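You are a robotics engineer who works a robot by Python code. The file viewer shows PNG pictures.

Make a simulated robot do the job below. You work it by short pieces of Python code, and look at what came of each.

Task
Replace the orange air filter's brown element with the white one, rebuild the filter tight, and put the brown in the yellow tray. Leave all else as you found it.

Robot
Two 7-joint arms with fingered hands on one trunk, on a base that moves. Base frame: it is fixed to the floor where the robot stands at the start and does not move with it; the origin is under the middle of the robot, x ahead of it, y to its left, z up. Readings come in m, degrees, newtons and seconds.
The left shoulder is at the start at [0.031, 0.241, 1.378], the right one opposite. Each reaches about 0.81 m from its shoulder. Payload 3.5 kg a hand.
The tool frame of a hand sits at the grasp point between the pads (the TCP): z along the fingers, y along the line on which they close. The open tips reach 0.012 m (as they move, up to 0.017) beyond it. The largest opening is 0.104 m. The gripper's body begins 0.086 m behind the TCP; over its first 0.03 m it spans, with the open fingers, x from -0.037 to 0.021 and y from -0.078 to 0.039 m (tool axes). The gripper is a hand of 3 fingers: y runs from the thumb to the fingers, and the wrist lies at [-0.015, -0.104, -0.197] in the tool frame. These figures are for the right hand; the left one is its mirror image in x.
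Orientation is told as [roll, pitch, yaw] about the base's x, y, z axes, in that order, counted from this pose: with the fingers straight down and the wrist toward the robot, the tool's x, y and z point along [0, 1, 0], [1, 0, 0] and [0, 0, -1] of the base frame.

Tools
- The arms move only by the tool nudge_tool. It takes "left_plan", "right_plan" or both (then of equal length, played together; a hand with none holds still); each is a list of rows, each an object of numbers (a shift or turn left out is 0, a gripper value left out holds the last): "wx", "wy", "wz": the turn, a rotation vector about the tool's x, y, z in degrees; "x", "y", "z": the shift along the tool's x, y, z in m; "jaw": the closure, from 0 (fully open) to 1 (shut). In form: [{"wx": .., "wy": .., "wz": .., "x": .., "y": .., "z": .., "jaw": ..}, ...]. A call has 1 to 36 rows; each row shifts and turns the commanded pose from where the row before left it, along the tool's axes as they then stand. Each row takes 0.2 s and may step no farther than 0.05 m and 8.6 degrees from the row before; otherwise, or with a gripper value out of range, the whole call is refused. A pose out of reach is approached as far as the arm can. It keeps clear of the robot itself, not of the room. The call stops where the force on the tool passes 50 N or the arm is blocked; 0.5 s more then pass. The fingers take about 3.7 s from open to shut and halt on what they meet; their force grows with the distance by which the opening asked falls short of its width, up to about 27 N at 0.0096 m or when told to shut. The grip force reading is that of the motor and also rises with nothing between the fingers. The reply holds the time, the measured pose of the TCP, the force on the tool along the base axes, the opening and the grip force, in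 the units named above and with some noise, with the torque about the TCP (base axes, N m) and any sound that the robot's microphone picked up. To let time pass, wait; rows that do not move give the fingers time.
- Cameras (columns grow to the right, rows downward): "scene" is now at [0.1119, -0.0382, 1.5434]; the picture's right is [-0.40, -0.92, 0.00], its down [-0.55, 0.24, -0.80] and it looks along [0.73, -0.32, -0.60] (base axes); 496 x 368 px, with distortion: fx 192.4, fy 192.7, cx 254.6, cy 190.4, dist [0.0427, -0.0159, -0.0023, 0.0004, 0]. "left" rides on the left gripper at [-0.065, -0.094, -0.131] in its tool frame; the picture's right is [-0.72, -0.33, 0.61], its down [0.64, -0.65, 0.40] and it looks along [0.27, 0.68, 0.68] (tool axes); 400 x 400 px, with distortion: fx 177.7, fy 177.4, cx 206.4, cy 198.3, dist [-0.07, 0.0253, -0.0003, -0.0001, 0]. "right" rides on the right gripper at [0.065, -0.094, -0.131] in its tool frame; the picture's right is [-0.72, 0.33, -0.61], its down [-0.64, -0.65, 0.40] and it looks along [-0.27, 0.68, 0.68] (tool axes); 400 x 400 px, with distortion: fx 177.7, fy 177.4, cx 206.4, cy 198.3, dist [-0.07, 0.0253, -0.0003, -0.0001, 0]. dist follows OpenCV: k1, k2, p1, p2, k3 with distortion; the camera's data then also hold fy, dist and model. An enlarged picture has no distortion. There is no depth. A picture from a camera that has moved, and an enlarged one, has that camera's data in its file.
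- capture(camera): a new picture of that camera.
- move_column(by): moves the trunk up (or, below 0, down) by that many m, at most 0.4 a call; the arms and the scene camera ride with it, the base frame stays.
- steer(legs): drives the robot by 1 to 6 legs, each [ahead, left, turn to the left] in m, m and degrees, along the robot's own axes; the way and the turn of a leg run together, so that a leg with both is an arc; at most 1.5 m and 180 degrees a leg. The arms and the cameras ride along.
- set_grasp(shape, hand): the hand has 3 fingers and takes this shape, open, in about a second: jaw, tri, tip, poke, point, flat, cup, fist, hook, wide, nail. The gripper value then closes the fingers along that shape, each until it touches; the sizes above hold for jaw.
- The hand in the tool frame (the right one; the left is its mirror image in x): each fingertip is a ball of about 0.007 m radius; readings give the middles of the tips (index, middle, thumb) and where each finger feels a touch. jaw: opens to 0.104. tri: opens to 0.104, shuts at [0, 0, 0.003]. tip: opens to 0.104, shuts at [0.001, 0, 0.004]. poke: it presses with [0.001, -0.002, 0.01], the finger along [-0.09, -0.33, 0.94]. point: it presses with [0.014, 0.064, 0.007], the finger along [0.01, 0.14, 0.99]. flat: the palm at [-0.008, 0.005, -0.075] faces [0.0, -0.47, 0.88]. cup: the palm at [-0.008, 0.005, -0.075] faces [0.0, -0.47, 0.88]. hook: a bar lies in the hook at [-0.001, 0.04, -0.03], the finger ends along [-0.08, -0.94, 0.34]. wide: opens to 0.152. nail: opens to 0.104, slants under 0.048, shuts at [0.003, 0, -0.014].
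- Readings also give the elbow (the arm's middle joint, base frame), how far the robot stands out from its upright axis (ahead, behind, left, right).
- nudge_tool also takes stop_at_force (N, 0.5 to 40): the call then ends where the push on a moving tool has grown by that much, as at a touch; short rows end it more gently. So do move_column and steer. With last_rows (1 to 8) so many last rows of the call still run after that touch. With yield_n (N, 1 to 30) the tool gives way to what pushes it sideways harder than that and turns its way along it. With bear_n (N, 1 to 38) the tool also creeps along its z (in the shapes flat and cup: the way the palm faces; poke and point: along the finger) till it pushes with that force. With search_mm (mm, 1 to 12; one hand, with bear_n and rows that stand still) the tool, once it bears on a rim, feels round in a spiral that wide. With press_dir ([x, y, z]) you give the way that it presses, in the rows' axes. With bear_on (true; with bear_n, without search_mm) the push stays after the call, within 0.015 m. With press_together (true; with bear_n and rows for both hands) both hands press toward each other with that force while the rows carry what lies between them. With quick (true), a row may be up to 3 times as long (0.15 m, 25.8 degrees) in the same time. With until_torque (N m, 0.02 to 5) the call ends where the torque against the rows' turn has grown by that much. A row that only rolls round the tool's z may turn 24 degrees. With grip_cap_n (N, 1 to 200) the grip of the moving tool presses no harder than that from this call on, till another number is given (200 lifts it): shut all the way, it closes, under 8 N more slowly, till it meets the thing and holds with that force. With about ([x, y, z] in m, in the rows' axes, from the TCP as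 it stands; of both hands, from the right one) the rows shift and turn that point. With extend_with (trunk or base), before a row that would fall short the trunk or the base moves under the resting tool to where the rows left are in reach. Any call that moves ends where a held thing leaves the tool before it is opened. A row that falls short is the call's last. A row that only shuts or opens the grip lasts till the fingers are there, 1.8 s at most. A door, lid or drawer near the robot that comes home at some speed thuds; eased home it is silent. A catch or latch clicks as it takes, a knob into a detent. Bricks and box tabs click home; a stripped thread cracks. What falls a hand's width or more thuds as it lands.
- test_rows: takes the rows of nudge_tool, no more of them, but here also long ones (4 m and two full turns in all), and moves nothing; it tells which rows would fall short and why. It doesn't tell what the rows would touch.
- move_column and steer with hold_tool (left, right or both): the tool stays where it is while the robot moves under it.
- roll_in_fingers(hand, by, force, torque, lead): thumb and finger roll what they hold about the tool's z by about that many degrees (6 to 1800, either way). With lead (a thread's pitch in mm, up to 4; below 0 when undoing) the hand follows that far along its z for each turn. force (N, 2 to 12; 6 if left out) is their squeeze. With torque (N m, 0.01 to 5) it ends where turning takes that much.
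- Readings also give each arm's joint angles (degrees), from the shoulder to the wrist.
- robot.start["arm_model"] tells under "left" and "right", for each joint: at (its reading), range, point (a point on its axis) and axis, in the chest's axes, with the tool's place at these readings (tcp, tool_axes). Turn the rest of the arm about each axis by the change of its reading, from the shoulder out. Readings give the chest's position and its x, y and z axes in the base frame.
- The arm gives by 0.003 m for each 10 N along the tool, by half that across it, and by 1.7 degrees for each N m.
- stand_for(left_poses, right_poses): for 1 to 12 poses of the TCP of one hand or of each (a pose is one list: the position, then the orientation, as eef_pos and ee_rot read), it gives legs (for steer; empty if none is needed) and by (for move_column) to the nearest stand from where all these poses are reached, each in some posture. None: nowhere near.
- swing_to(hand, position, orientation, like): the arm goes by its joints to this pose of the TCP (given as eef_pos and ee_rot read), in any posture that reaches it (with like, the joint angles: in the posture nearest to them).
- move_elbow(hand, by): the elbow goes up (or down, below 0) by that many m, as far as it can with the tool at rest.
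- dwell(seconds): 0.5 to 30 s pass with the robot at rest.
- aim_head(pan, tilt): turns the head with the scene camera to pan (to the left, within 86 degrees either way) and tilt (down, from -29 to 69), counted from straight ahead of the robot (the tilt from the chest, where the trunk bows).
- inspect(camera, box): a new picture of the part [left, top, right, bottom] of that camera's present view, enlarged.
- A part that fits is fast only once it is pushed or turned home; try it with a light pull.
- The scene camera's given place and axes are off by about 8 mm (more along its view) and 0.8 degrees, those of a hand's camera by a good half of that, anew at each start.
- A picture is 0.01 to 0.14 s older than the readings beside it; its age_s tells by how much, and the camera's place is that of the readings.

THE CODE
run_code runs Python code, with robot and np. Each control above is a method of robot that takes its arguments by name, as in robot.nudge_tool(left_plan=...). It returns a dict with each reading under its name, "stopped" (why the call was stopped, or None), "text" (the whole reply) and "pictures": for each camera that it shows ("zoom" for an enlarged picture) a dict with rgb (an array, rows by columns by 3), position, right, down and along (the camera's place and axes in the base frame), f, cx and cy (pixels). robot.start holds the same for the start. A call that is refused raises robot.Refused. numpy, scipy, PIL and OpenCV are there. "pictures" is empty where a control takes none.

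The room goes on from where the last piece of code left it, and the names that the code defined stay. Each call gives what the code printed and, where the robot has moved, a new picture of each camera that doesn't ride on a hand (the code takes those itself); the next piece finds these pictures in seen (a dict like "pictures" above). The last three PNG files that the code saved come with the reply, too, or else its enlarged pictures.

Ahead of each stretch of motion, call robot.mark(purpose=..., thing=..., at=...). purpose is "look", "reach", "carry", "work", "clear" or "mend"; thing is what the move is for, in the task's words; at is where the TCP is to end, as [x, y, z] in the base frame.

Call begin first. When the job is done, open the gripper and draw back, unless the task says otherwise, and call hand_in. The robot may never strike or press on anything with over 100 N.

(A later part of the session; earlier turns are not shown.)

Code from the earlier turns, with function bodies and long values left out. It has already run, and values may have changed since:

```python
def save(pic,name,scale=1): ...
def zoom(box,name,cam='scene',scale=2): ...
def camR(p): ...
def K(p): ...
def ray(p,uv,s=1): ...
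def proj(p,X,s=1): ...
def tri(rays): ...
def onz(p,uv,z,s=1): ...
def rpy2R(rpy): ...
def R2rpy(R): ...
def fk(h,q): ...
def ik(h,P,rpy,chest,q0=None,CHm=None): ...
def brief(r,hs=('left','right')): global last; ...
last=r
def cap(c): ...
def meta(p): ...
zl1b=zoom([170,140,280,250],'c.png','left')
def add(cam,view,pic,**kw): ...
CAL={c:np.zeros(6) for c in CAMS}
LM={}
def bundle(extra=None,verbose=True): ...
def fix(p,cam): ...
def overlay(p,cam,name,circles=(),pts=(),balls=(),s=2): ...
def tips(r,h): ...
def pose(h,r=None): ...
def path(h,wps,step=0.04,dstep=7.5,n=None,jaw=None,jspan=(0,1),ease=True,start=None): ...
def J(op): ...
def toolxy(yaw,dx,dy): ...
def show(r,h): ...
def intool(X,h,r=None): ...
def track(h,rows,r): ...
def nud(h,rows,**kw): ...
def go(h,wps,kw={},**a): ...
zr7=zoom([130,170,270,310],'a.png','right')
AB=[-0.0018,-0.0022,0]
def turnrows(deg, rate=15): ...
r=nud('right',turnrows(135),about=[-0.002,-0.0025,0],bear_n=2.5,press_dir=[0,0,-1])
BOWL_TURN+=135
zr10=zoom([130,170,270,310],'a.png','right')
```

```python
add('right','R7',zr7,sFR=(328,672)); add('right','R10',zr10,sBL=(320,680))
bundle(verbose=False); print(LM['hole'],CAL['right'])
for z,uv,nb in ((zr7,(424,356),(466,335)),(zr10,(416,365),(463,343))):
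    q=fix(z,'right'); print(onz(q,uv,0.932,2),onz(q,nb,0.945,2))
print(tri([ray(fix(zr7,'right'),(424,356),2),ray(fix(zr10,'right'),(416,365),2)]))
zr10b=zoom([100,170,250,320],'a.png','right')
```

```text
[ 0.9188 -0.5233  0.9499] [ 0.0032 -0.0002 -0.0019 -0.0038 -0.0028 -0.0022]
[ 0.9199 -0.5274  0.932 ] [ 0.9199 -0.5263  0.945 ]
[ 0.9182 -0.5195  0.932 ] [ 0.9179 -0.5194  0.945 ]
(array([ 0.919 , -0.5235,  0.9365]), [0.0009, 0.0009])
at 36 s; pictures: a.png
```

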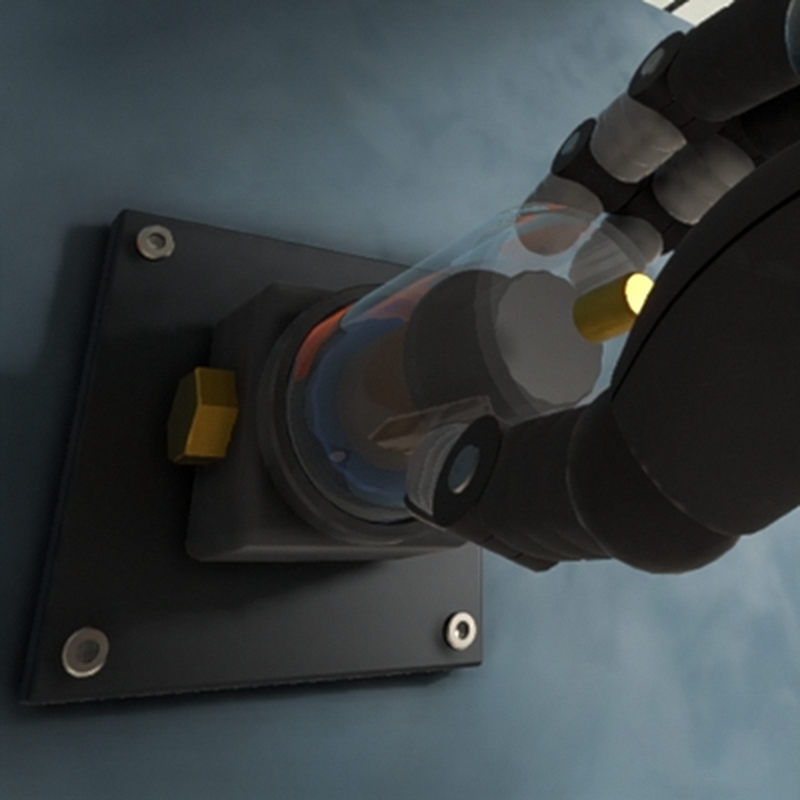

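```python
add('right','R10',zr10b,sFR=(155,241),sBR=(86,652),sBL=(461,630))
bundle(verbose=False); print(LM['hole'],CAL['right'])
F=np.array([0.9184,-0.5235])
r=nud('right',[{'jaw':J(0.064)}])
rows=turnrows(-190,20); rows[-1]['wz']-=5; rows.append({'wz':5,'y':-0.001,'z':0.001})
r=nud('right',rows,about=[-0.002,-0.0025,0])
print(intool([*F,0.93],'right'))
r=nud('right',[{'jaw':1.0}],grip_cap_n=15); show(r,'right')
```

```text
[ 0.9189 -0.5234  0.9498] [ 0.0031 -0.0003 -0.0018 -0.0041 -0.0024 -0.0019]
t 37.4 stopped: None
  right pos [0.9144, -0.5241, 0.9318] rot [-0.3, -0.2, 149.9] F [0.1, 0.9, -0.3] T [0.0, 0.01, 0.02] open 0.065 grip 0.0
   meas-sum [-0.0058 -0.0039  0.0007] [-0.   0.2 -0. ]
t 40.2 stopped: None
  right pos [0.9181, -0.5229, 0.9328] rot [0.1, 0.2, -40.4] F [-0.4, 0.3, -0.2] T [0.0, 0.01, 0.0] open 0.065 grip 0.1
   meas-sum [-0.0013 -0.0033  0.0027] [-0.1 -0.3 -0.3]
[-0.0003  0.0006  0.0028]
t 41.9 stopped: None
  right pos [0.9183, -0.5234, 0.9323] rot [0.0, 0.2, -40.1] F [1.2, -1.8, -0.4] T [-0.01, -0.01, 0.0] open 0.0412 grip 14.8
   meas-sum [-0.0011 -0.0038  0.0022] [-0.2 -0.3 -0. ]
right_mean force: [0.78, -0.42, -0.1]
right_fingertips: [[0.0056, 0.0275, 0.0044], [-0.0109, 0.027, 0.0039], [0.0001, -0.0285, 0.0027]]
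right_touch: [[0.0057, 0.024, 0.0041], [-0.0089, 0.023, 0.0036], [-0.0004, -0.0236, 0.0039]]
right_joint angles: [17.4, 7.9, -34.8, 107.2, -21.1, -103.0, 66.9]
right joints allow a turn about the tool's z of: [30.0, -260.0]
at 42 s; pictures: scene
```

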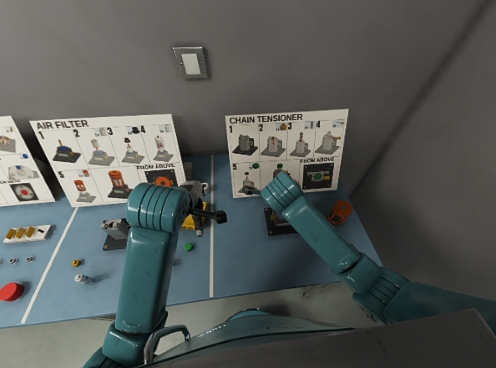

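```python
AB=[-0.001,0.0,0]
zr11=zoom([130,170,270,310],'b.png','right')
r=nud('right',turnrows(190,16),about=AB,bear_n=2.5,press_dir=[0,0,-1]); show(r,'right'); BOWL_TURN+=190
zr12=zoom([130,170,270,310],'a.png','right')
```

```text
t 44.9 stopped: None
  right pos [0.9176, -0.5243, 0.9335] rot [-0.2, -0.5, 149.8] F [1.5, 4.3, -1.9] T [-0.03, -0.06, -0.04] open 0.0396 grip 15.5
   meas-sum [-0.0018 -0.0047  0.0034] [ 0.1 -0.1 -0.1]
right_fingertips: [[0.0062, 0.0268, 0.004], [-0.0114, 0.0277, 0.0039], [0.0001, -0.0285, 0.0027]]
right_touch: [[0.004, 0.0238, 0.0037], [-0.0093, 0.0213, 0.0038], [-0.0003, -0.0239, 0.0029]]
right_joint angles: [57.2, 19.9, -58.9, 58.2, 86.2, -103.7, -117.0]
right joints allow a turn about the tool's z of: [220.0, -70.0]
at 45 s; pictures: scene, b.png, a.png
```

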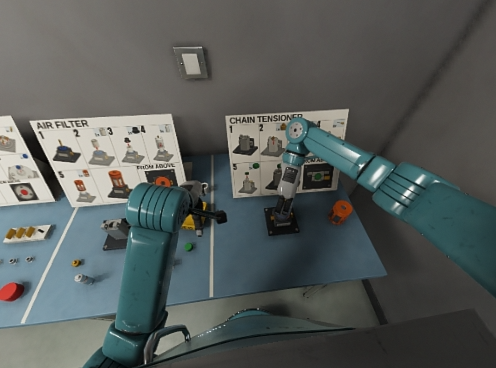

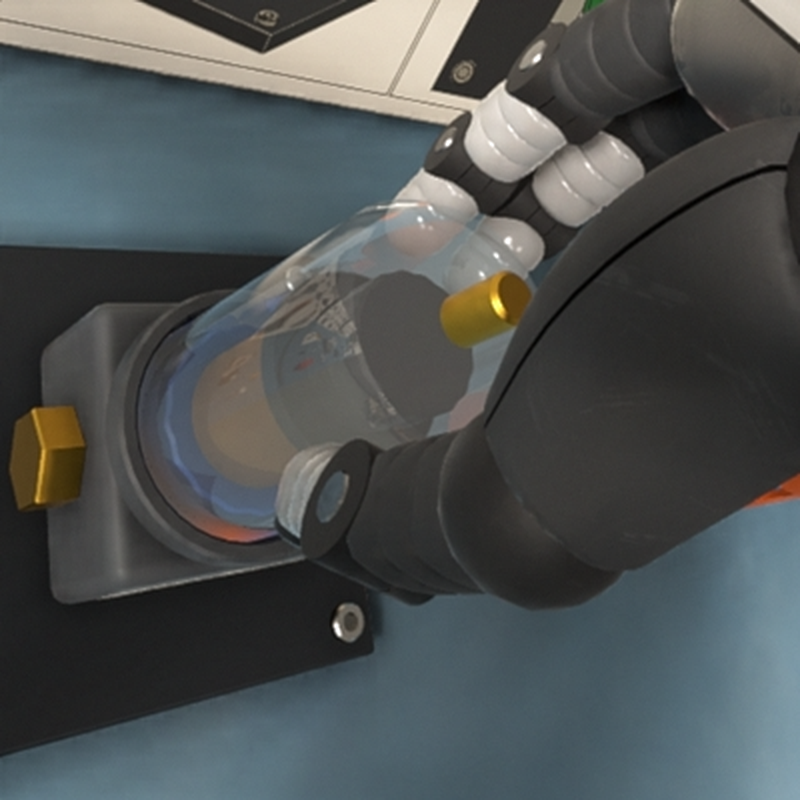

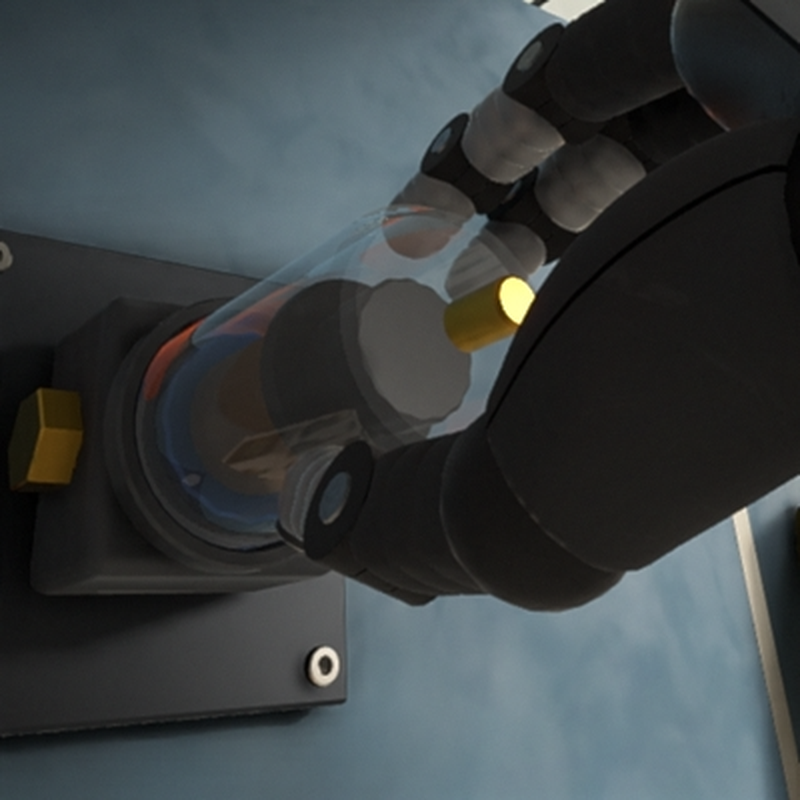

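```python
def unscrew_stroke():
    global BOWL_TURN
    nud('right',[{'jaw':J(0.062)}])
    nud('right',turnrows(-190,22),about=AB)
    r=nud('right',[{'jaw':1.0}]); z0=r['right_eef_pos'][2]; print(r['right_fingertips'])
    r=nud('right',turnrows(190,16),about=AB,bear_n=2.5,press_dir=[0,0,-1]); BOWL_TURN+=190
    dz=r['right_eef_pos'][2]-z0; print('TURN',BOWL_TURN,'rise',dz)
    return r,dz
for i in range(2):
    r,dz=unscrew_stroke()
    if r['stopped'] or dz>0.003 or r['right_force'][2]>-0.8: break
show(r,'right')
zr13=zoom([130,170,270,310],'a.png','right'); zl7=zoom([320,80,400,160],'b.png','left')
```

```text
t 47.0 stopped: None
  right pos [0.9175, -0.5247, 0.9334] rot [-0.1, -0.4, 149.8] F [-0.6, -0.4, -0.5] T [0.01, -0.02, -0.02] open 0.0627 grip 0.1
   meas-sum [-0.0019 -0.0051  0.0033] [ 0.2  0.  -0.1]
t 49.5 stopped: None
  right pos [0.919, -0.5224, 0.9337] rot [-0.1, 0.3, -40.1] F [0.2, -0.4, -0.1] T [0.0, -0.01, -0.01] open 0.0639 grip 0.1
   meas-sum [-0.0004 -0.0028  0.0036] [-0.3 -0.2 -0. ]
t 51.2 stopped: None
  right pos [0.9194, -0.5225, 0.9332] rot [-0.2, 0.1, -40.1] F [1.4, -0.6, 0.4] T [0.01, 0.01, 0.01] open 0.0413 grip 14.9
   meas-sum [ 0.     -0.0029  0.0031] [-0.4 -0.4 -0. ]
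[[0.0058, 0.0271, 0.0046], [-0.0107, 0.0274, 0.0041], [-0.0001, -0.0302, 0.0042]]
t 54.2 stopped: None
  right pos [0.917, -0.5247, 0.9343] rot [-0.3, -0.2, 149.7] F [-0.4, 0.7, -1.8] T [-0.03, -0.04, -0.04] open 0.0401 grip 15.0
   meas-sum [-0.0024 -0.0051  0.0042] [-0.   0.2 -0.2]
TURN 560 rise 0.0010999999999999899
t 55.6 stopped: None
  right pos [0.9172, -0.5239, 0.9361] rot [-0.4, -0.1, 149.5] F [-0.4, 0.3, 0.7] T [-0.01, -0.01, 0.01] open 0.0614 grip 0.0
   meas-sum [-0.0022 -0.0043  0.006 ] [-0.1  0.3 -0.4]
t 58.2 stopped: None
  right pos [0.9199, -0.5234, 0.9376] rot [0.1, 0.2, -40.2] F [-0.8, 1.1, 0.3] T [0.01, -0.04, 0.02] open 0.0615 grip 0.1
   meas-sum [ 0.0005 -0.0038  0.0075] [-0.1 -0.3 -0.1]
t 59.7 stopped: None
  right pos [0.9199, -0.5223, 0.9359] rot [0.2, 0.3, -40.2] F [1.9, -0.9, 0.4] T [-0.01, -0.03, 0.04] open 0.0411 grip 14.5
   meas-sum [ 0.0005 -0.0027  0.0058] [-0.  -0.2 -0.1]
[[0.0057, 0.0266, 0.0044], [-0.0104, 0.0274, 0.0036], [0.0001, -0.0288, 0.0038]]
t 62.9 stopped: None
  right pos [0.9179, -0.5238, 0.9369] rot [0.0, -0.3, 149.8] F [0.4, 0.0, -1.1] T [-0.04, -0.08, -0.01] open 0.0403 grip 15.4
   meas-sum [-0.0015 -0.0042  0.0068] [ 0.3  0.1 -0.1]
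TURN 750 rise 0.0010000000000000009
right_fingertips: [[0.0057, 0.0266, 0.0044], [-0.0104, 0.0274, 0.0036], [0.0001, -0.0288, 0.0038]]
right_touch: [[0.0036, 0.0233, 0.004], [-0.0087, 0.0221, 0.0036], [-0.0001, -0.0235, 0.0031]]
right_joint angles: [57.6, 20.0, -59.3, 58.8, 86.7, -103.9, -116.3]
right joints allow a turn about the tool's z of: [220.0, -70.0]
at 63 s; pictures: scene, a.png, b.png
```

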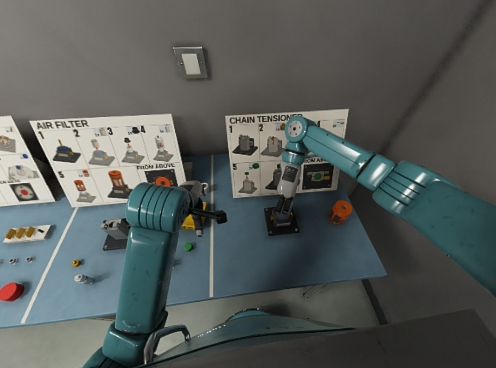

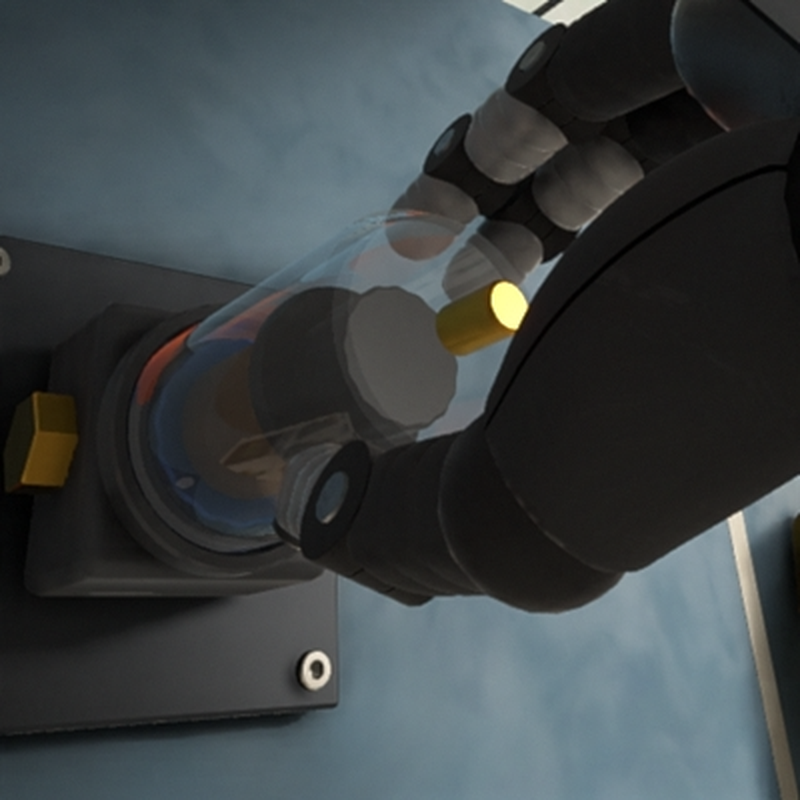

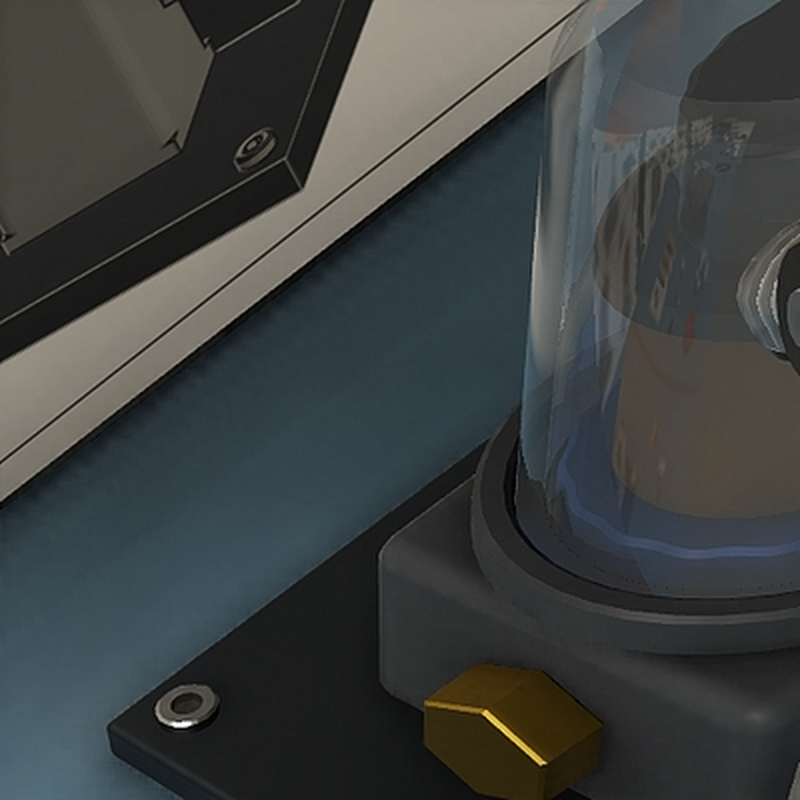

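```python
r=nud('right',[{'z':-0.001}]*7,stop_at_force=3.5); show(r,'right')
zl8=zoom([320,80,400,160],'b.png','left')
```

```text
t 64.2 stopped: stopped in row 4 (right hand): the force on the tool changed by as much as was asked; the commanded pose now lies on the row's line, as far along as the tool got
  right pos [0.9179, -0.5241, 0.9372] rot [0.0, -0.4, 149.6] F [-0.9, -1.2, -1.0] T [-0.02, -0.03, -0.05] open 0.0391 grip 15.0
   meas-sum [0. 0. 0.] [0. 0. 0.]
right_fingertips: [[0.0071, 0.0268, 0.0039], [-0.0104, 0.0274, 0.0036], [-0.0005, -0.0288, 0.0023]]
right_touch: [[0.0046, 0.0232, 0.0042], [-0.0091, 0.0215, 0.0036], [-0.0009, -0.0248, 0.0032]]
right_joint angles: [57.6, 20.1, -59.2, 58.9, 86.6, -104.0, -116.1]
right joints allow a turn about the tool's z of: [220.0, -70.0]
stopped in row 4 (right hand): the force on the tool changed by as much as was asked; the commanded pose now lies on the row's line, as far along as the tool got
at 64 s; pictures: scene, b.png
```

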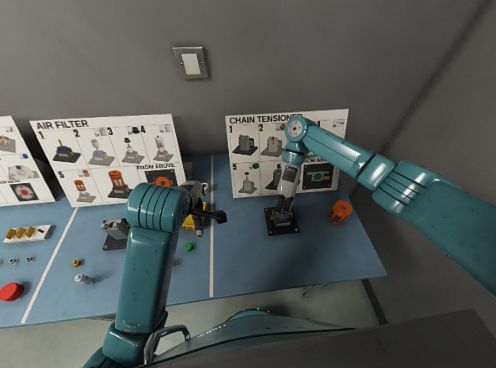

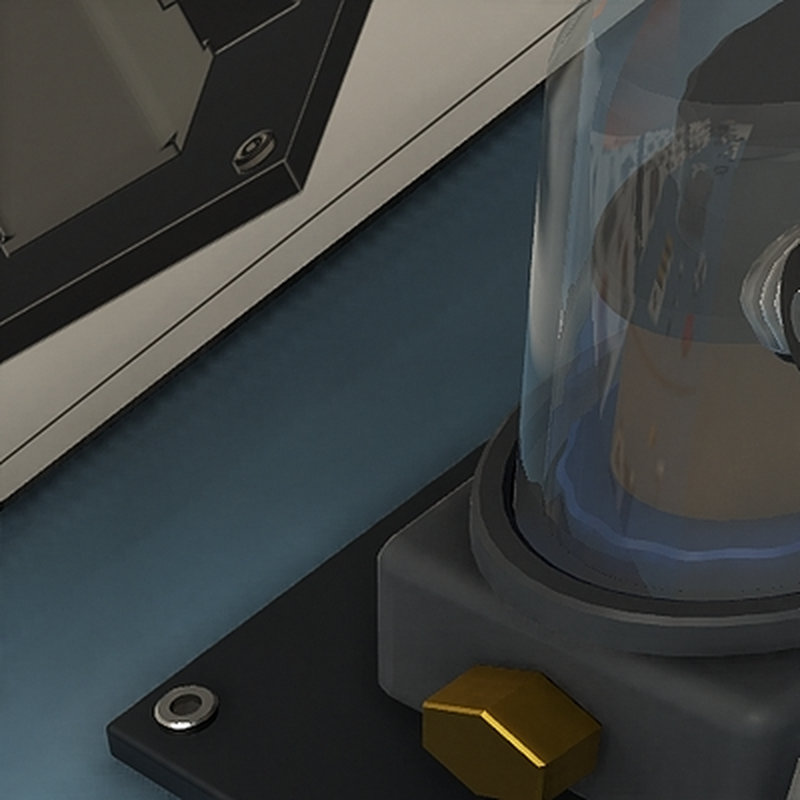

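```python
r,dz=unscrew_stroke()
show(r,'right')
zr13=zoom([130,170,270,310],'a.png','right'); zl7=zoom([320,80,400,160],'b.png','left')
```

```text
t 65.5 stopped: None
  right pos [0.9183, -0.5246, 0.9376] rot [0.0, -0.4, 149.7] F [-0.4, 0.9, -1.1] T [-0.03, 0.0, -0.02] open 0.0624 grip 0.1
   meas-sum [ 0.0004 -0.0005  0.0004] [0.  0.  0.1]
t 68.0 stopped: None
  right pos [0.9191, -0.5229, 0.9384] rot [0.1, 0.2, -40.7] F [-0.7, -0.4, 0.3] T [0.0, 0.0, -0.01] open 0.0623 grip 0.0
   meas-sum [0.0012 0.0012 0.0012] [ 0.2 -0.2 -0.3]
t 69.8 stopped: None
  right pos [0.9195, -0.5227, 0.9384] rot [-0.1, 0.0, -40.4] F [1.0, -2.2, 0.3] T [0.0, 0.02, -0.03] open 0.0392 grip 14.7
   meas-sum [0.0016 0.0014 0.0012] [-0.  -0.4  0. ]
[[0.007, 0.0274, 0.0034], [-0.0106, 0.026, 0.006], [0.0013, -0.0305, 0.0029]]
t 73.0 stopped: None
  right pos [0.9171, -0.5236, 0.9391] rot [-0.1, -0.3, 149.6] F [0.3, 2.6, -3.9] T [-0.03, -0.08, -0.04] open 0.0391 grip 15.3
   meas-sum [-0.0008  0.0005  0.0019] [-0.1  0.1  0. ]
TURN 940 rise 0.0007000000000000339
right_fingertips: [[0.0055, 0.0269, 0.003], [-0.0101, 0.026, 0.0044], [0.0013, -0.0305, 0.0029]]
right_touch: [[0.0049, 0.0221, 0.0044], [-0.0097, 0.0212, 0.0036], [-0.0006, -0.0256, 0.0029]]
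right_joint angles: [57.7, 20.3, -59.2, 59.4, 87.0, -104.0, -115.9]
right joints allow a turn about the tool's z of: [220.0, -70.0]
at 73 s; pictures: scene, a.png, b.png
```

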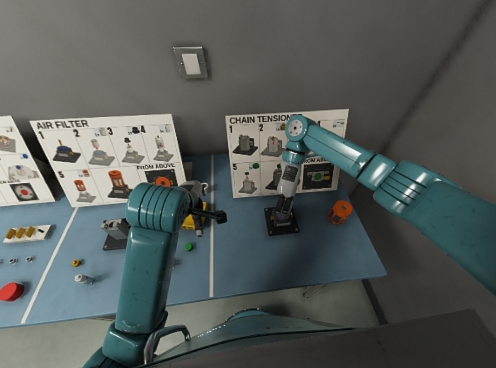

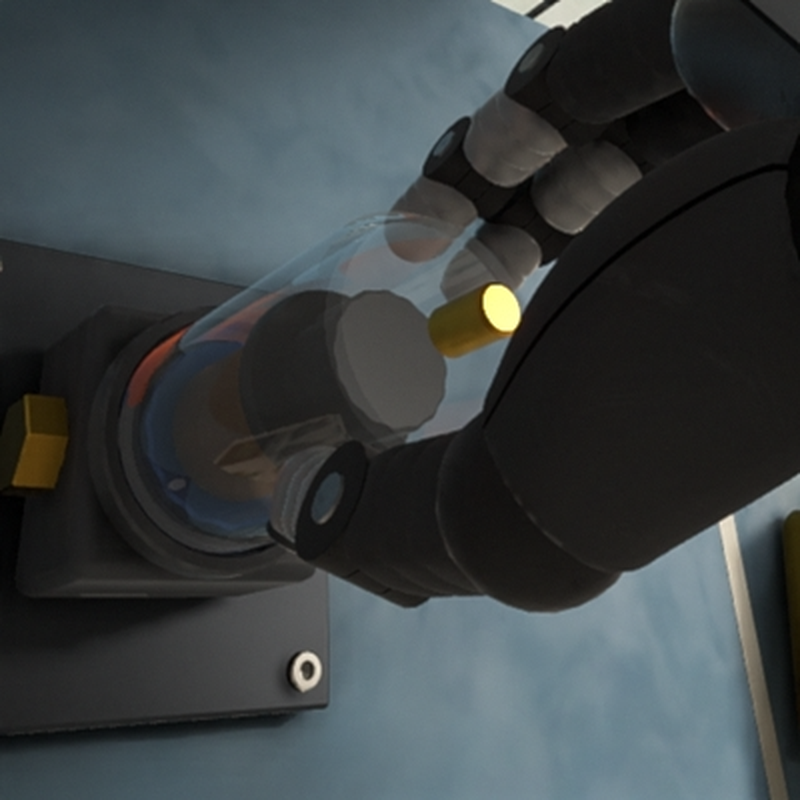

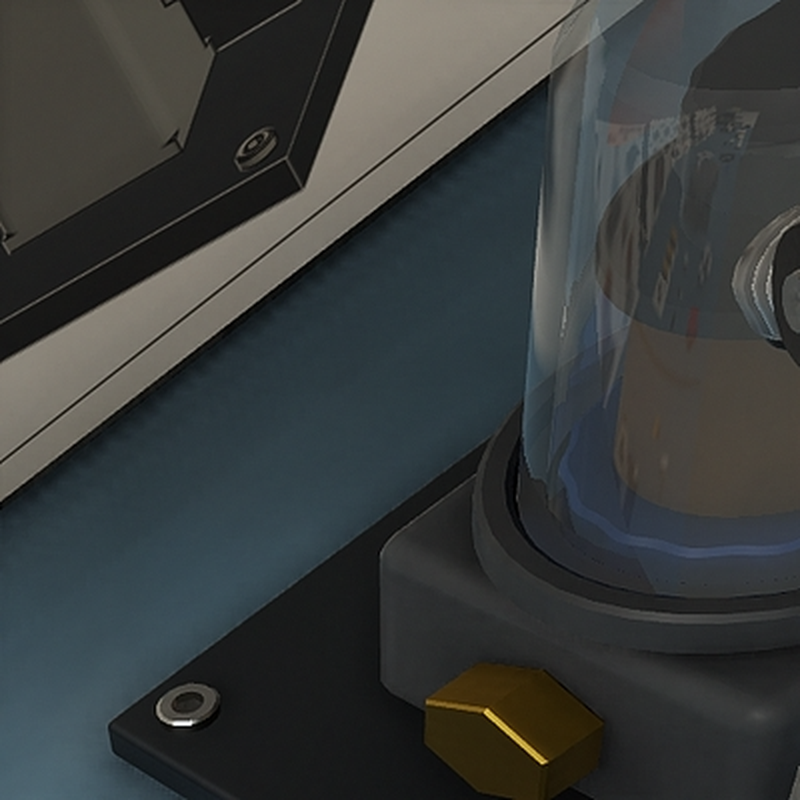

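```python
def unscrew_stroke():
    global BOWL_TURN
    nud('right',[{'jaw':J(0.062)}])
    rows=turnrows(-184,22); dzz=pose('right')[0][2]+0.0007-(0.930+BOWL_TURN/360*0.002)
    rows.append({'wz':6,'z':float(dzz)})
    nud('right',rows,about=AB)
    r=nud('right',[{'jaw':1.0}]); z0=r['right_eef_pos'][2]; print(r['right_fingertips'])
    r=nud('right',turnrows(190,16),about=AB,bear_n=2.5,press_dir=[0,0,-1]); BOWL_TURN+=190
    dz=r['right_eef_pos'][2]-z0; print('TURN',BOWL_TURN,'rise',dz)
    return r,dz
for i in range(2):
    r,dz=unscrew_stroke()
    if r['stopped'] or dz>0.0025 or r['right_force'][2]>-0.8: break
show(r,'right')
zr13=zoom([130,170,270,310],'a.png','right'); zl7=zoom([320,80,400,160],'b.png','left')
```

```text
t 75.5 stopped: None
  right pos [0.9172, -0.5234, 0.939] rot [0.1, -0.5, 149.7] F [0.2, 0.4, 0.1] T [0.0, -0.01, -0.01] open 0.0633 grip 0.0
   meas-sum [-0.0007  0.0007  0.0018] [ 0.1 -0.1  0.1]
t 78.0 stopped: None
  right pos [0.9201, -0.5225, 0.936] rot [0.1, 0.1, -40.3] F [0.2, -0.2, -0.1] T [0.0, 0.0, 0.0] open 0.064 grip 0.0
   meas-sum [0.0022 0.0016 0.0033] [ 0.2 -0.3  0.1]
t 79.6 stopped: None
  right pos [0.9205, -0.5226, 0.9355] rot [-0.1, 0.0, -40.2] F [1.6, -1.3, -0.5] T [-0.04, -0.01, 0.01] open 0.0398 grip 14.7
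   meas-sum [0.0026 0.0015 0.0028] [-0.  -0.4  0.2]
[[0.006, 0.0268, 0.0042], [-0.0121, 0.0258, 0.0038], [0.0, -0.0293, 0.0029]]
t 82.7 stopped: None
  right pos [0.9171, -0.5247, 0.9403] rot [-0.2, -0.2, 149.7] F [-0.1, -0.1, -0.9] T [0.02, 0.0, -0.04] open 0.038 grip 15.2
   meas-sum [-0.0008 -0.0006  0.0076] [-0.2  0.2  0.1]
TURN 1130 rise 0.0048000000000000265
right_fingertips: [[0.0071, 0.0264, 0.0044], [-0.011, 0.0259, 0.0047], [-0.0011, -0.03, 0.0025]]
right_touch: [[0.0046, 0.0223, 0.004], [-0.0089, 0.0224, 0.0042], [-0.0016, -0.0255, 0.0027]]
right_joint angles: [57.9, 20.7, -59.8, 60.0, 87.5, -103.5, -115.8]
right joints allow a turn about the tool's z of: [220.0, -70.0]
at 83 s; pictures: scene, a.png, b.png
```

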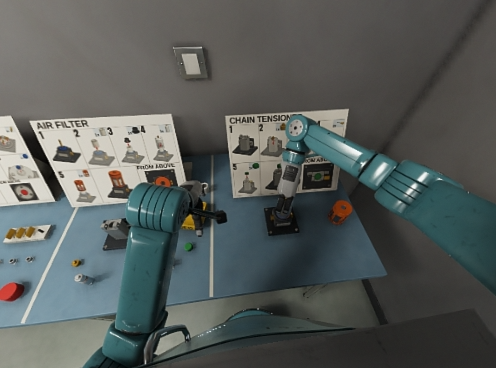

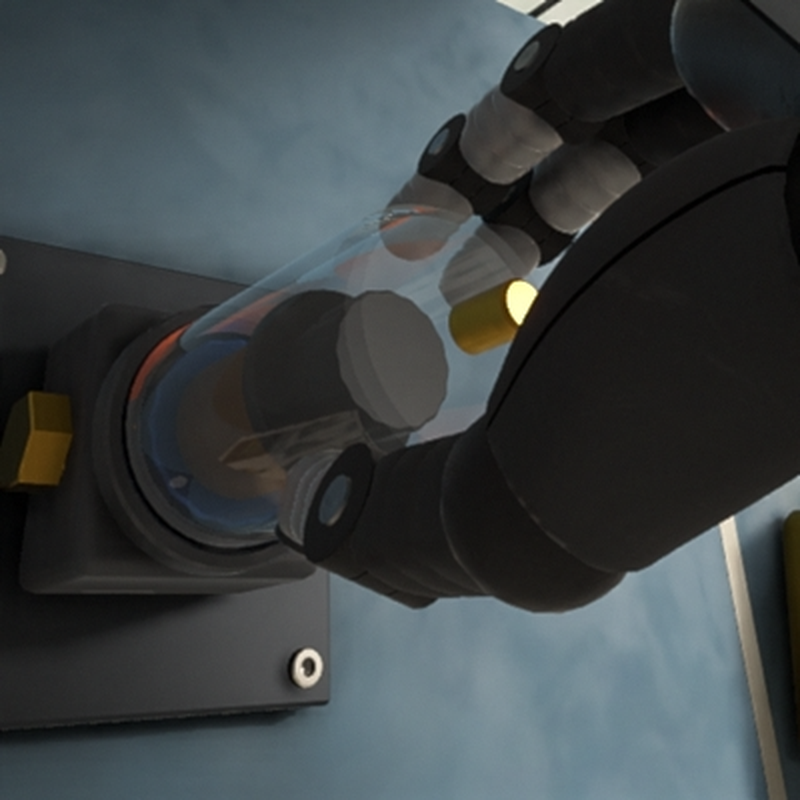

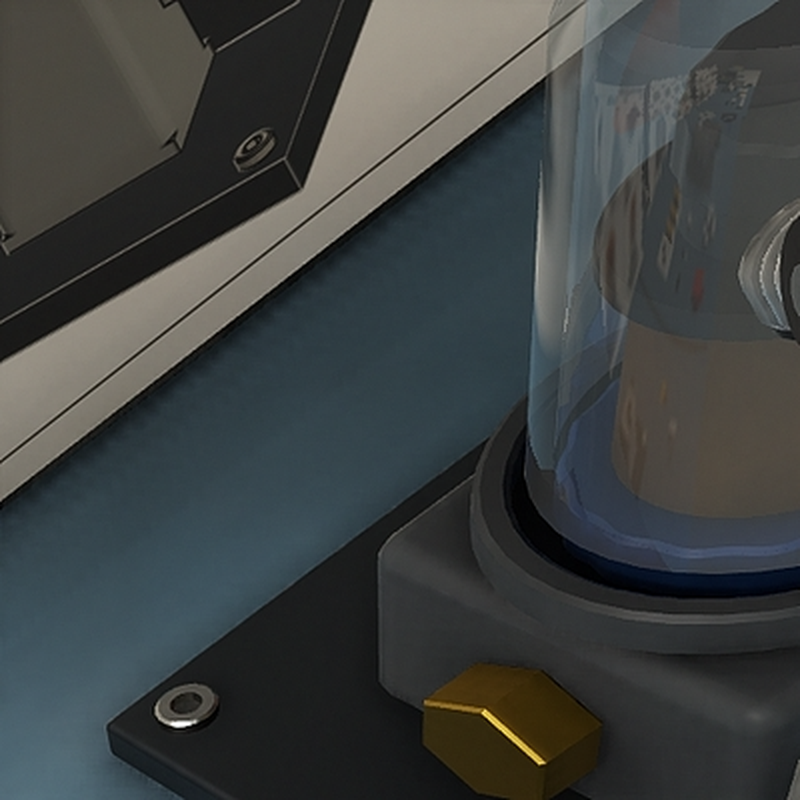

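```python
BOWL_FREE=last
robot.mark(purpose='carry',thing="air filter's clear bowl",at=[0.875,-0.635,0.882])
p,e=pose('right')
r=nud('right',[{'z':-0.005}]*10,stop_at_force=4)
if not r['stopped']:
    p,e=pose('right')
    r=go('right',[[p[0],p[1],1.016,140],[0.90,-0.585,1.012,90],[0.877,-0.633,0.94,35],[0.875,-0.635,0.892,15]],dstep=8.2)
    r=nud('right',[{'z':0.002}]*10,stop_at_force=2.5); show(r,'right')
zr14=zoom([130,170,270,310],'a.png','right'); z8=zoom([262,192,306,232],'b.png'); zl9=zoom([320,80,400,160],'c.png','left')
```

```text
t 85.3 stopped: None
  right pos [0.9174, -0.524, 0.9901] rot [-0.2, 0.0, 149.6] F [0.1, -0.2, -0.4] T [-0.05, -0.06, -0.01] open 0.0381 grip 15.6
   meas-sum [-0.0008  0.0003  0.0074] [-0.2  0.4 -0. ]
t 89.4 stopped: None
  right pos [0.8744, -0.637, 0.8931] rot [0.4, 0.3, 15.2] F [0.0, 1.3, 0.2] T [0.01, 0.02, 0.03] open 0.0381 grip 15.0
   meas-sum [-0.0006 -0.0018  0.0082] [ 0.3 -0.1  0.2]
t 91.5 stopped: stopped in row 8 (right hand): the force on the tool changed by as much as was asked; the commanded pose now lies on the row's line, as far along as the tool got
  right pos [0.8755, -0.6354, 0.8823] rot [0.2, 0.2, 15.4] F [-0.3, 0.8, 0.7] T [-0.02, 0.02, -0.03] open 0.0382 grip 14.9
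   meas-sum [0. 0. 0.] [ 0. -0.  0.]
right_fingertips: [[0.0071, 0.0264, 0.0044], [-0.0107, 0.0253, 0.004], [-0.0007, -0.0298, 0.0027]]
right_touch: [[0.0044, 0.0221, 0.0041], [-0.0093, 0.0213, 0.0044], [-0.0005, -0.0252, 0.0029]]
right_joint angles: [13.0, 57.7, -44.0, 113.6, 25.0, -47.0, 38.9]
right joints allow a turn about the tool's z of: [120.0, -210.0]
stopped in row 8 (right hand): the force on the tool changed by as much as was asked; the commanded pose now lies on the row's line, as far along as the tool got
at 91 s; pictures: scene, a.png, b.png, c.png
```

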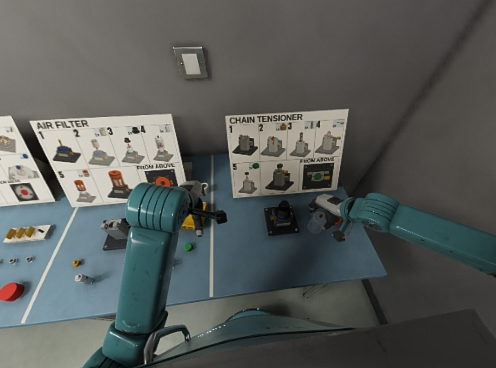

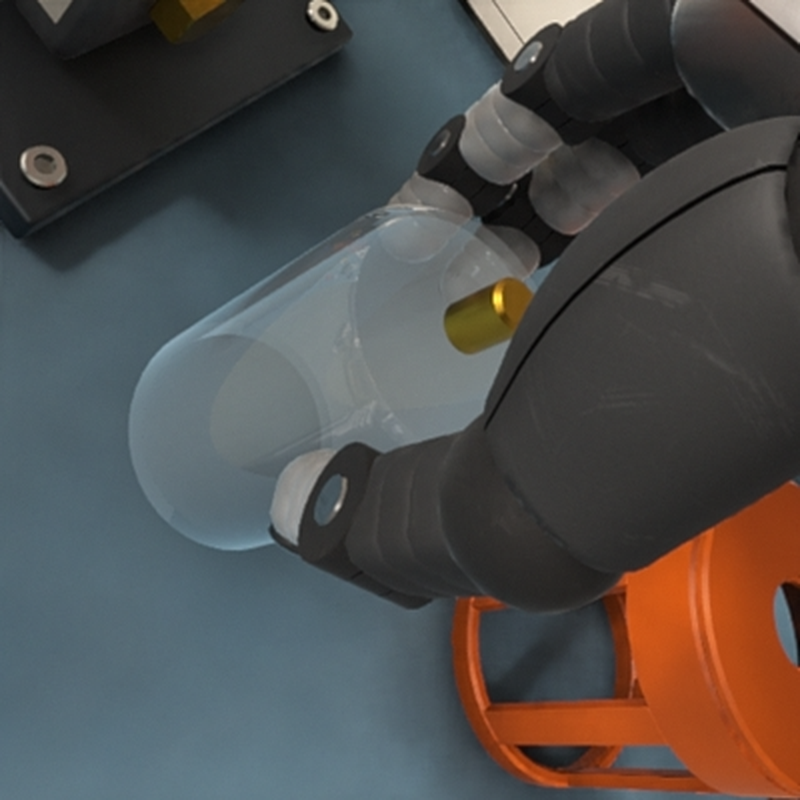

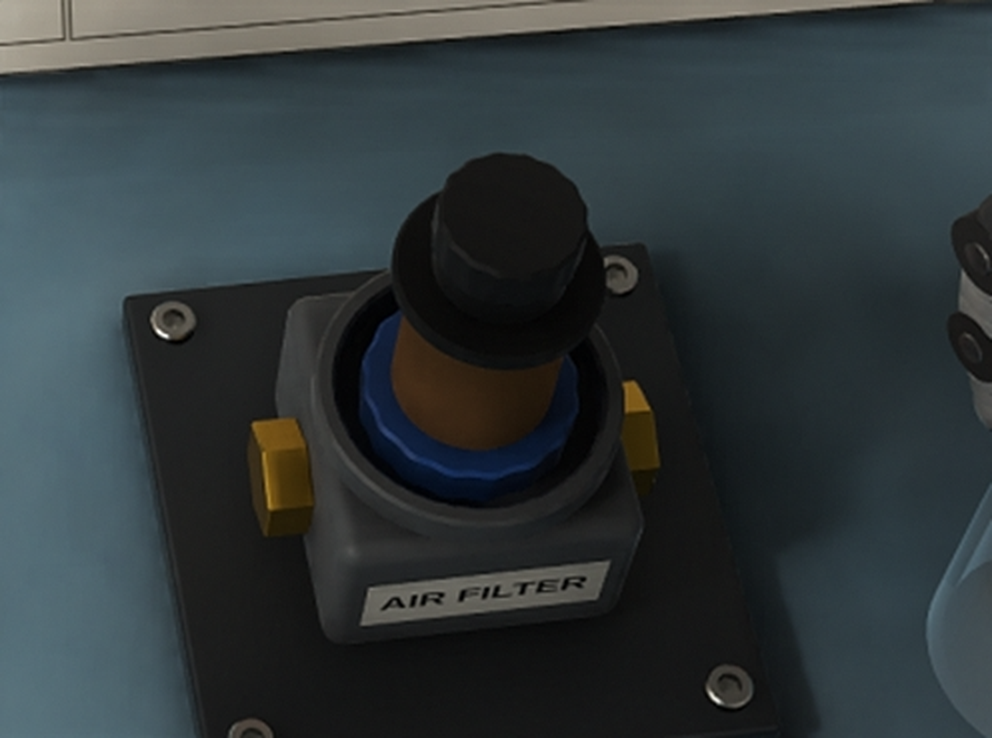

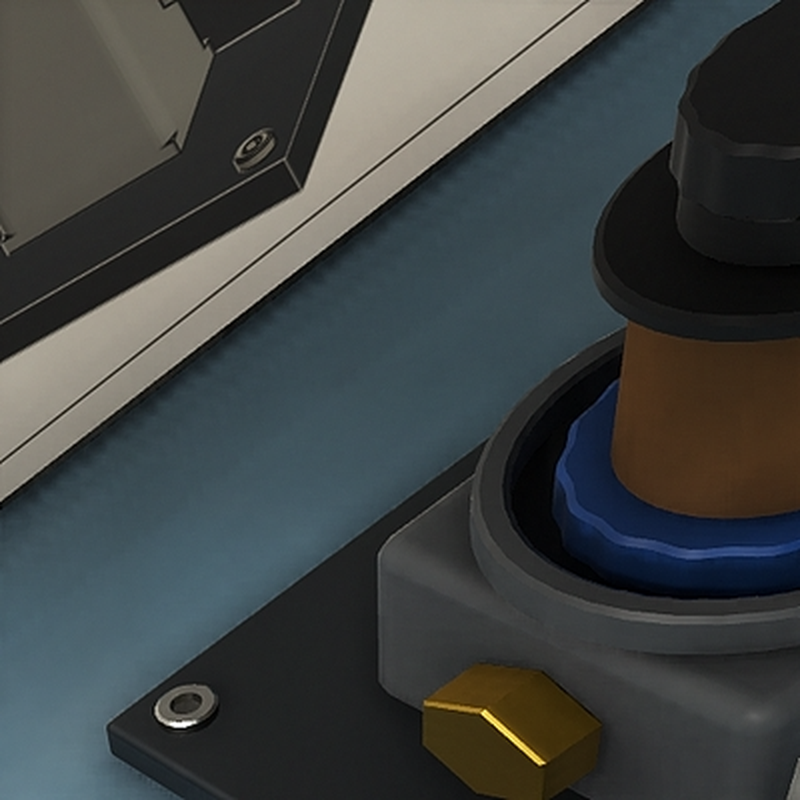

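```python
BOWL_SET=last
add('scene','S8',z8,sBL=(174,320),sFR=(730,686),sBR=(616,273),nuttop=(513,216))
add('right','R14',zr14,sFR=(44,165),sBR=(322,14))
add('right','R7',zr7,nuttop=(424,356)); add('right','R10',zr10,nuttop=(416,365))
add('left','L9',zl9,sBL=(186,704))
bundle(verbose=False); print(LM['hole'],LM['nuttop'],LM['wtop'],CAL)
Fc=LM['nuttop'][:2]
cs=[([*Fc,0.9355],0.0128),([*Fc,0.9255],0.0128),([*Fc,0.918],0.018),([*Fc,0.915],0.018),([*Fc,0.879],0.0145),([*Fc,0.8735],0.029)]
overlay(z8,'scene','a.png',cs); overlay(zl9,'left','b.png',cs)
W=LM['wtop']; overlay(zl1b,'left','c.png',[(W,0.015),(W,0.0105),(W-[0,0,0.036],0.015)])
```

```text
[ 0.919  -0.5233  0.9497] [ 0.9192 -0.5234  0.9359] [ 1.0966 -0.2536  0.8543] {'scene': array([-0.0023, -0.004 ,  0.014 ,  0.004 ,  0.0095,  0.0003]), 'left': array([ 0.0016, -0.0003, -0.0032, -0.0017,  0.0046, -0.0008]), 'right': array([ 0.0029, -0.0006, -0.0019, -0.0049, -0.0017, -0.0026])}
at 91 s; pictures: a.png, b.png, c.png
```

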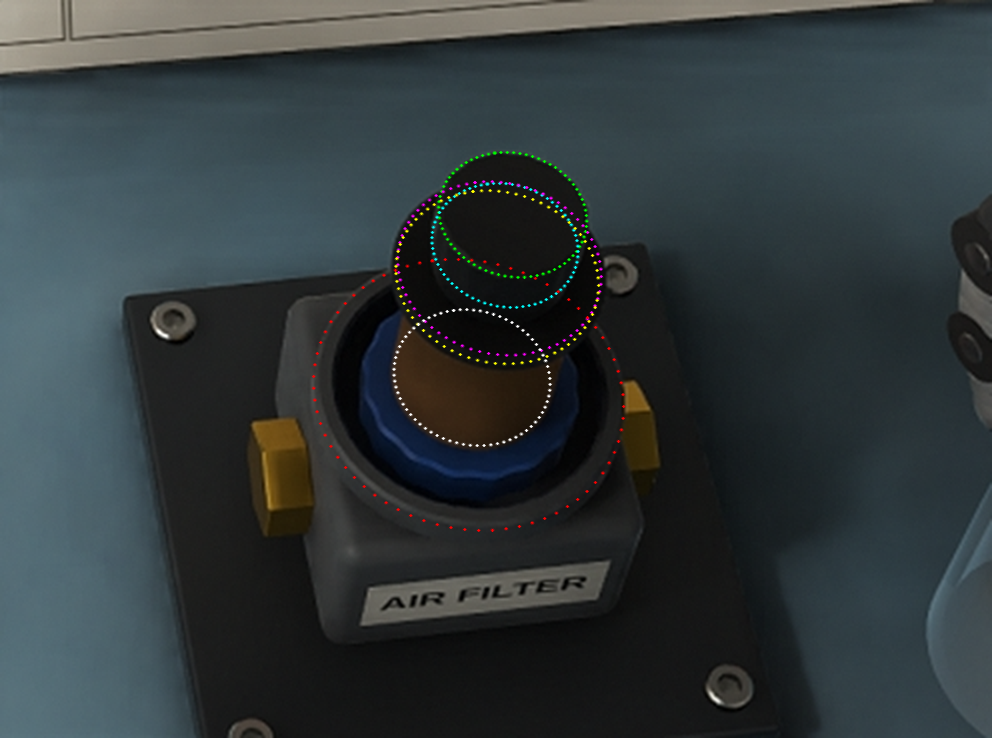

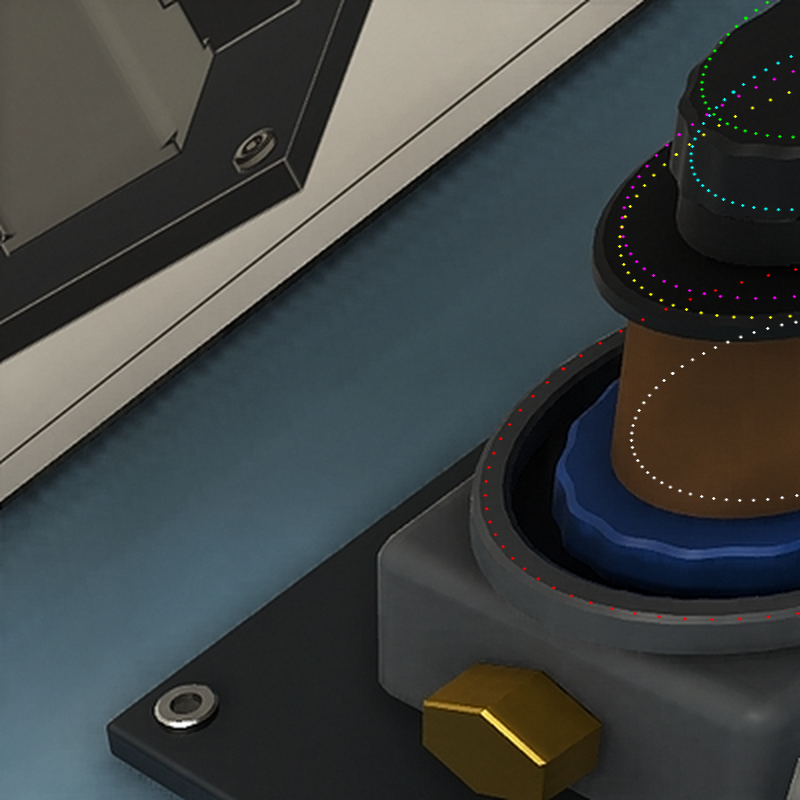

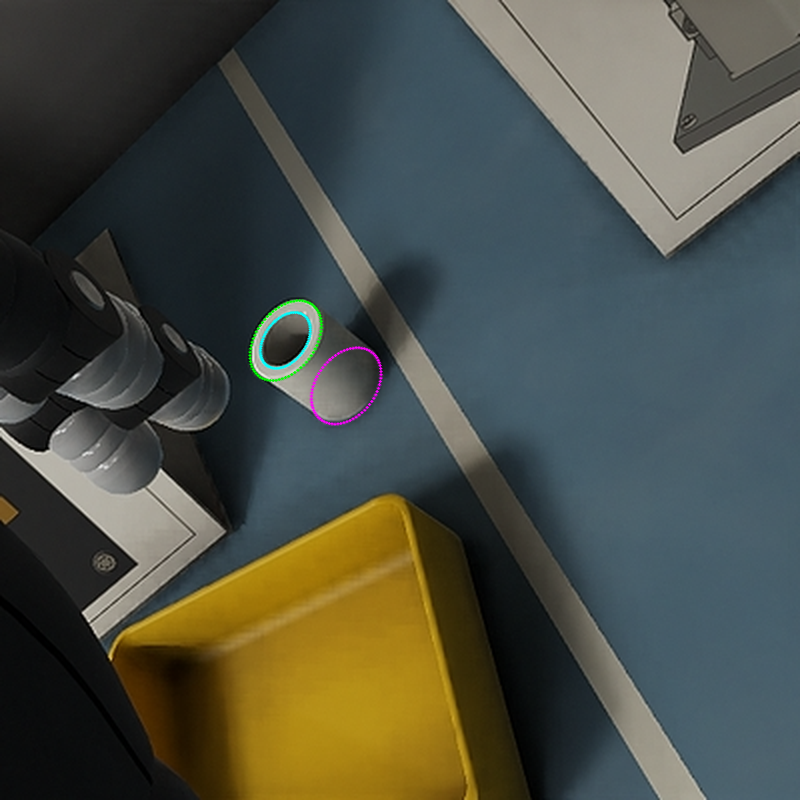

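```python
F=np.array([0.9187,-0.5235])
robot.mark(purpose='clear',thing="air filter's clear bowl",at=[0.876,-0.634,0.93])
r=nud('right',[{'jaw':J(0.070)}])
zb=zoom([130,170,270,310],'c.png','right'); BOWL_REL=last
robot.mark(purpose='reach',thing="air filter's black nut",at=[F[0],F[1],0.9345])
r=go('right',[[0.8757,-0.6345,0.928,19],[0.90,-0.57,0.965,45],[F[0],F[1],0.962,60]])
r=robot.set_grasp(shape='tip',hand='right'); brief(r,['right']); show(r,'right')
zr15=zoom([110,170,270,330],'a.png','right')
```

```text
t 92.9 stopped: None
  right pos [0.8755, -0.6353, 0.8821] rot [0.2, 0.2, 15.4] F [0.3, -0.5, -0.8] T [0.01, 0.03, -0.06] open 0.0724 grip 0.0
   meas-sum [ 0.      0.0001 -0.0002] [ 0. -0.  0.]
t 95.2 stopped: None
  right pos [0.919, -0.5255, 0.9631] rot [-0.1, 0.5, 59.8] F [0.2, 0.4, -0.5] T [-0.03, 0.02, -0.01] open 0.0723 grip 0.1
   meas-sum [ 0.0003 -0.0019  0.0009] [-0.1  0.5 -0.2]
t 96.1 stopped: None
  right pos [0.9191, -0.524, 0.962] rot [-0.1, 0.5, 59.8] F [-0.3, -0.2, 0.6] T [-0.02, 0.0, -0.01] open 0.0912 grip 0.1
right_fingertips: [[-0.0002, 0.0584, 0.0026], [-0.0089, -0.0036, -0.0448], [0.0, -0.0584, 0.0017]]
right_joint angles: [41.6, 46.8, -54.4, 105.6, 66.3, -57.2, -15.6]
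at 96 s; pictures: scene, c.png, a.png
```

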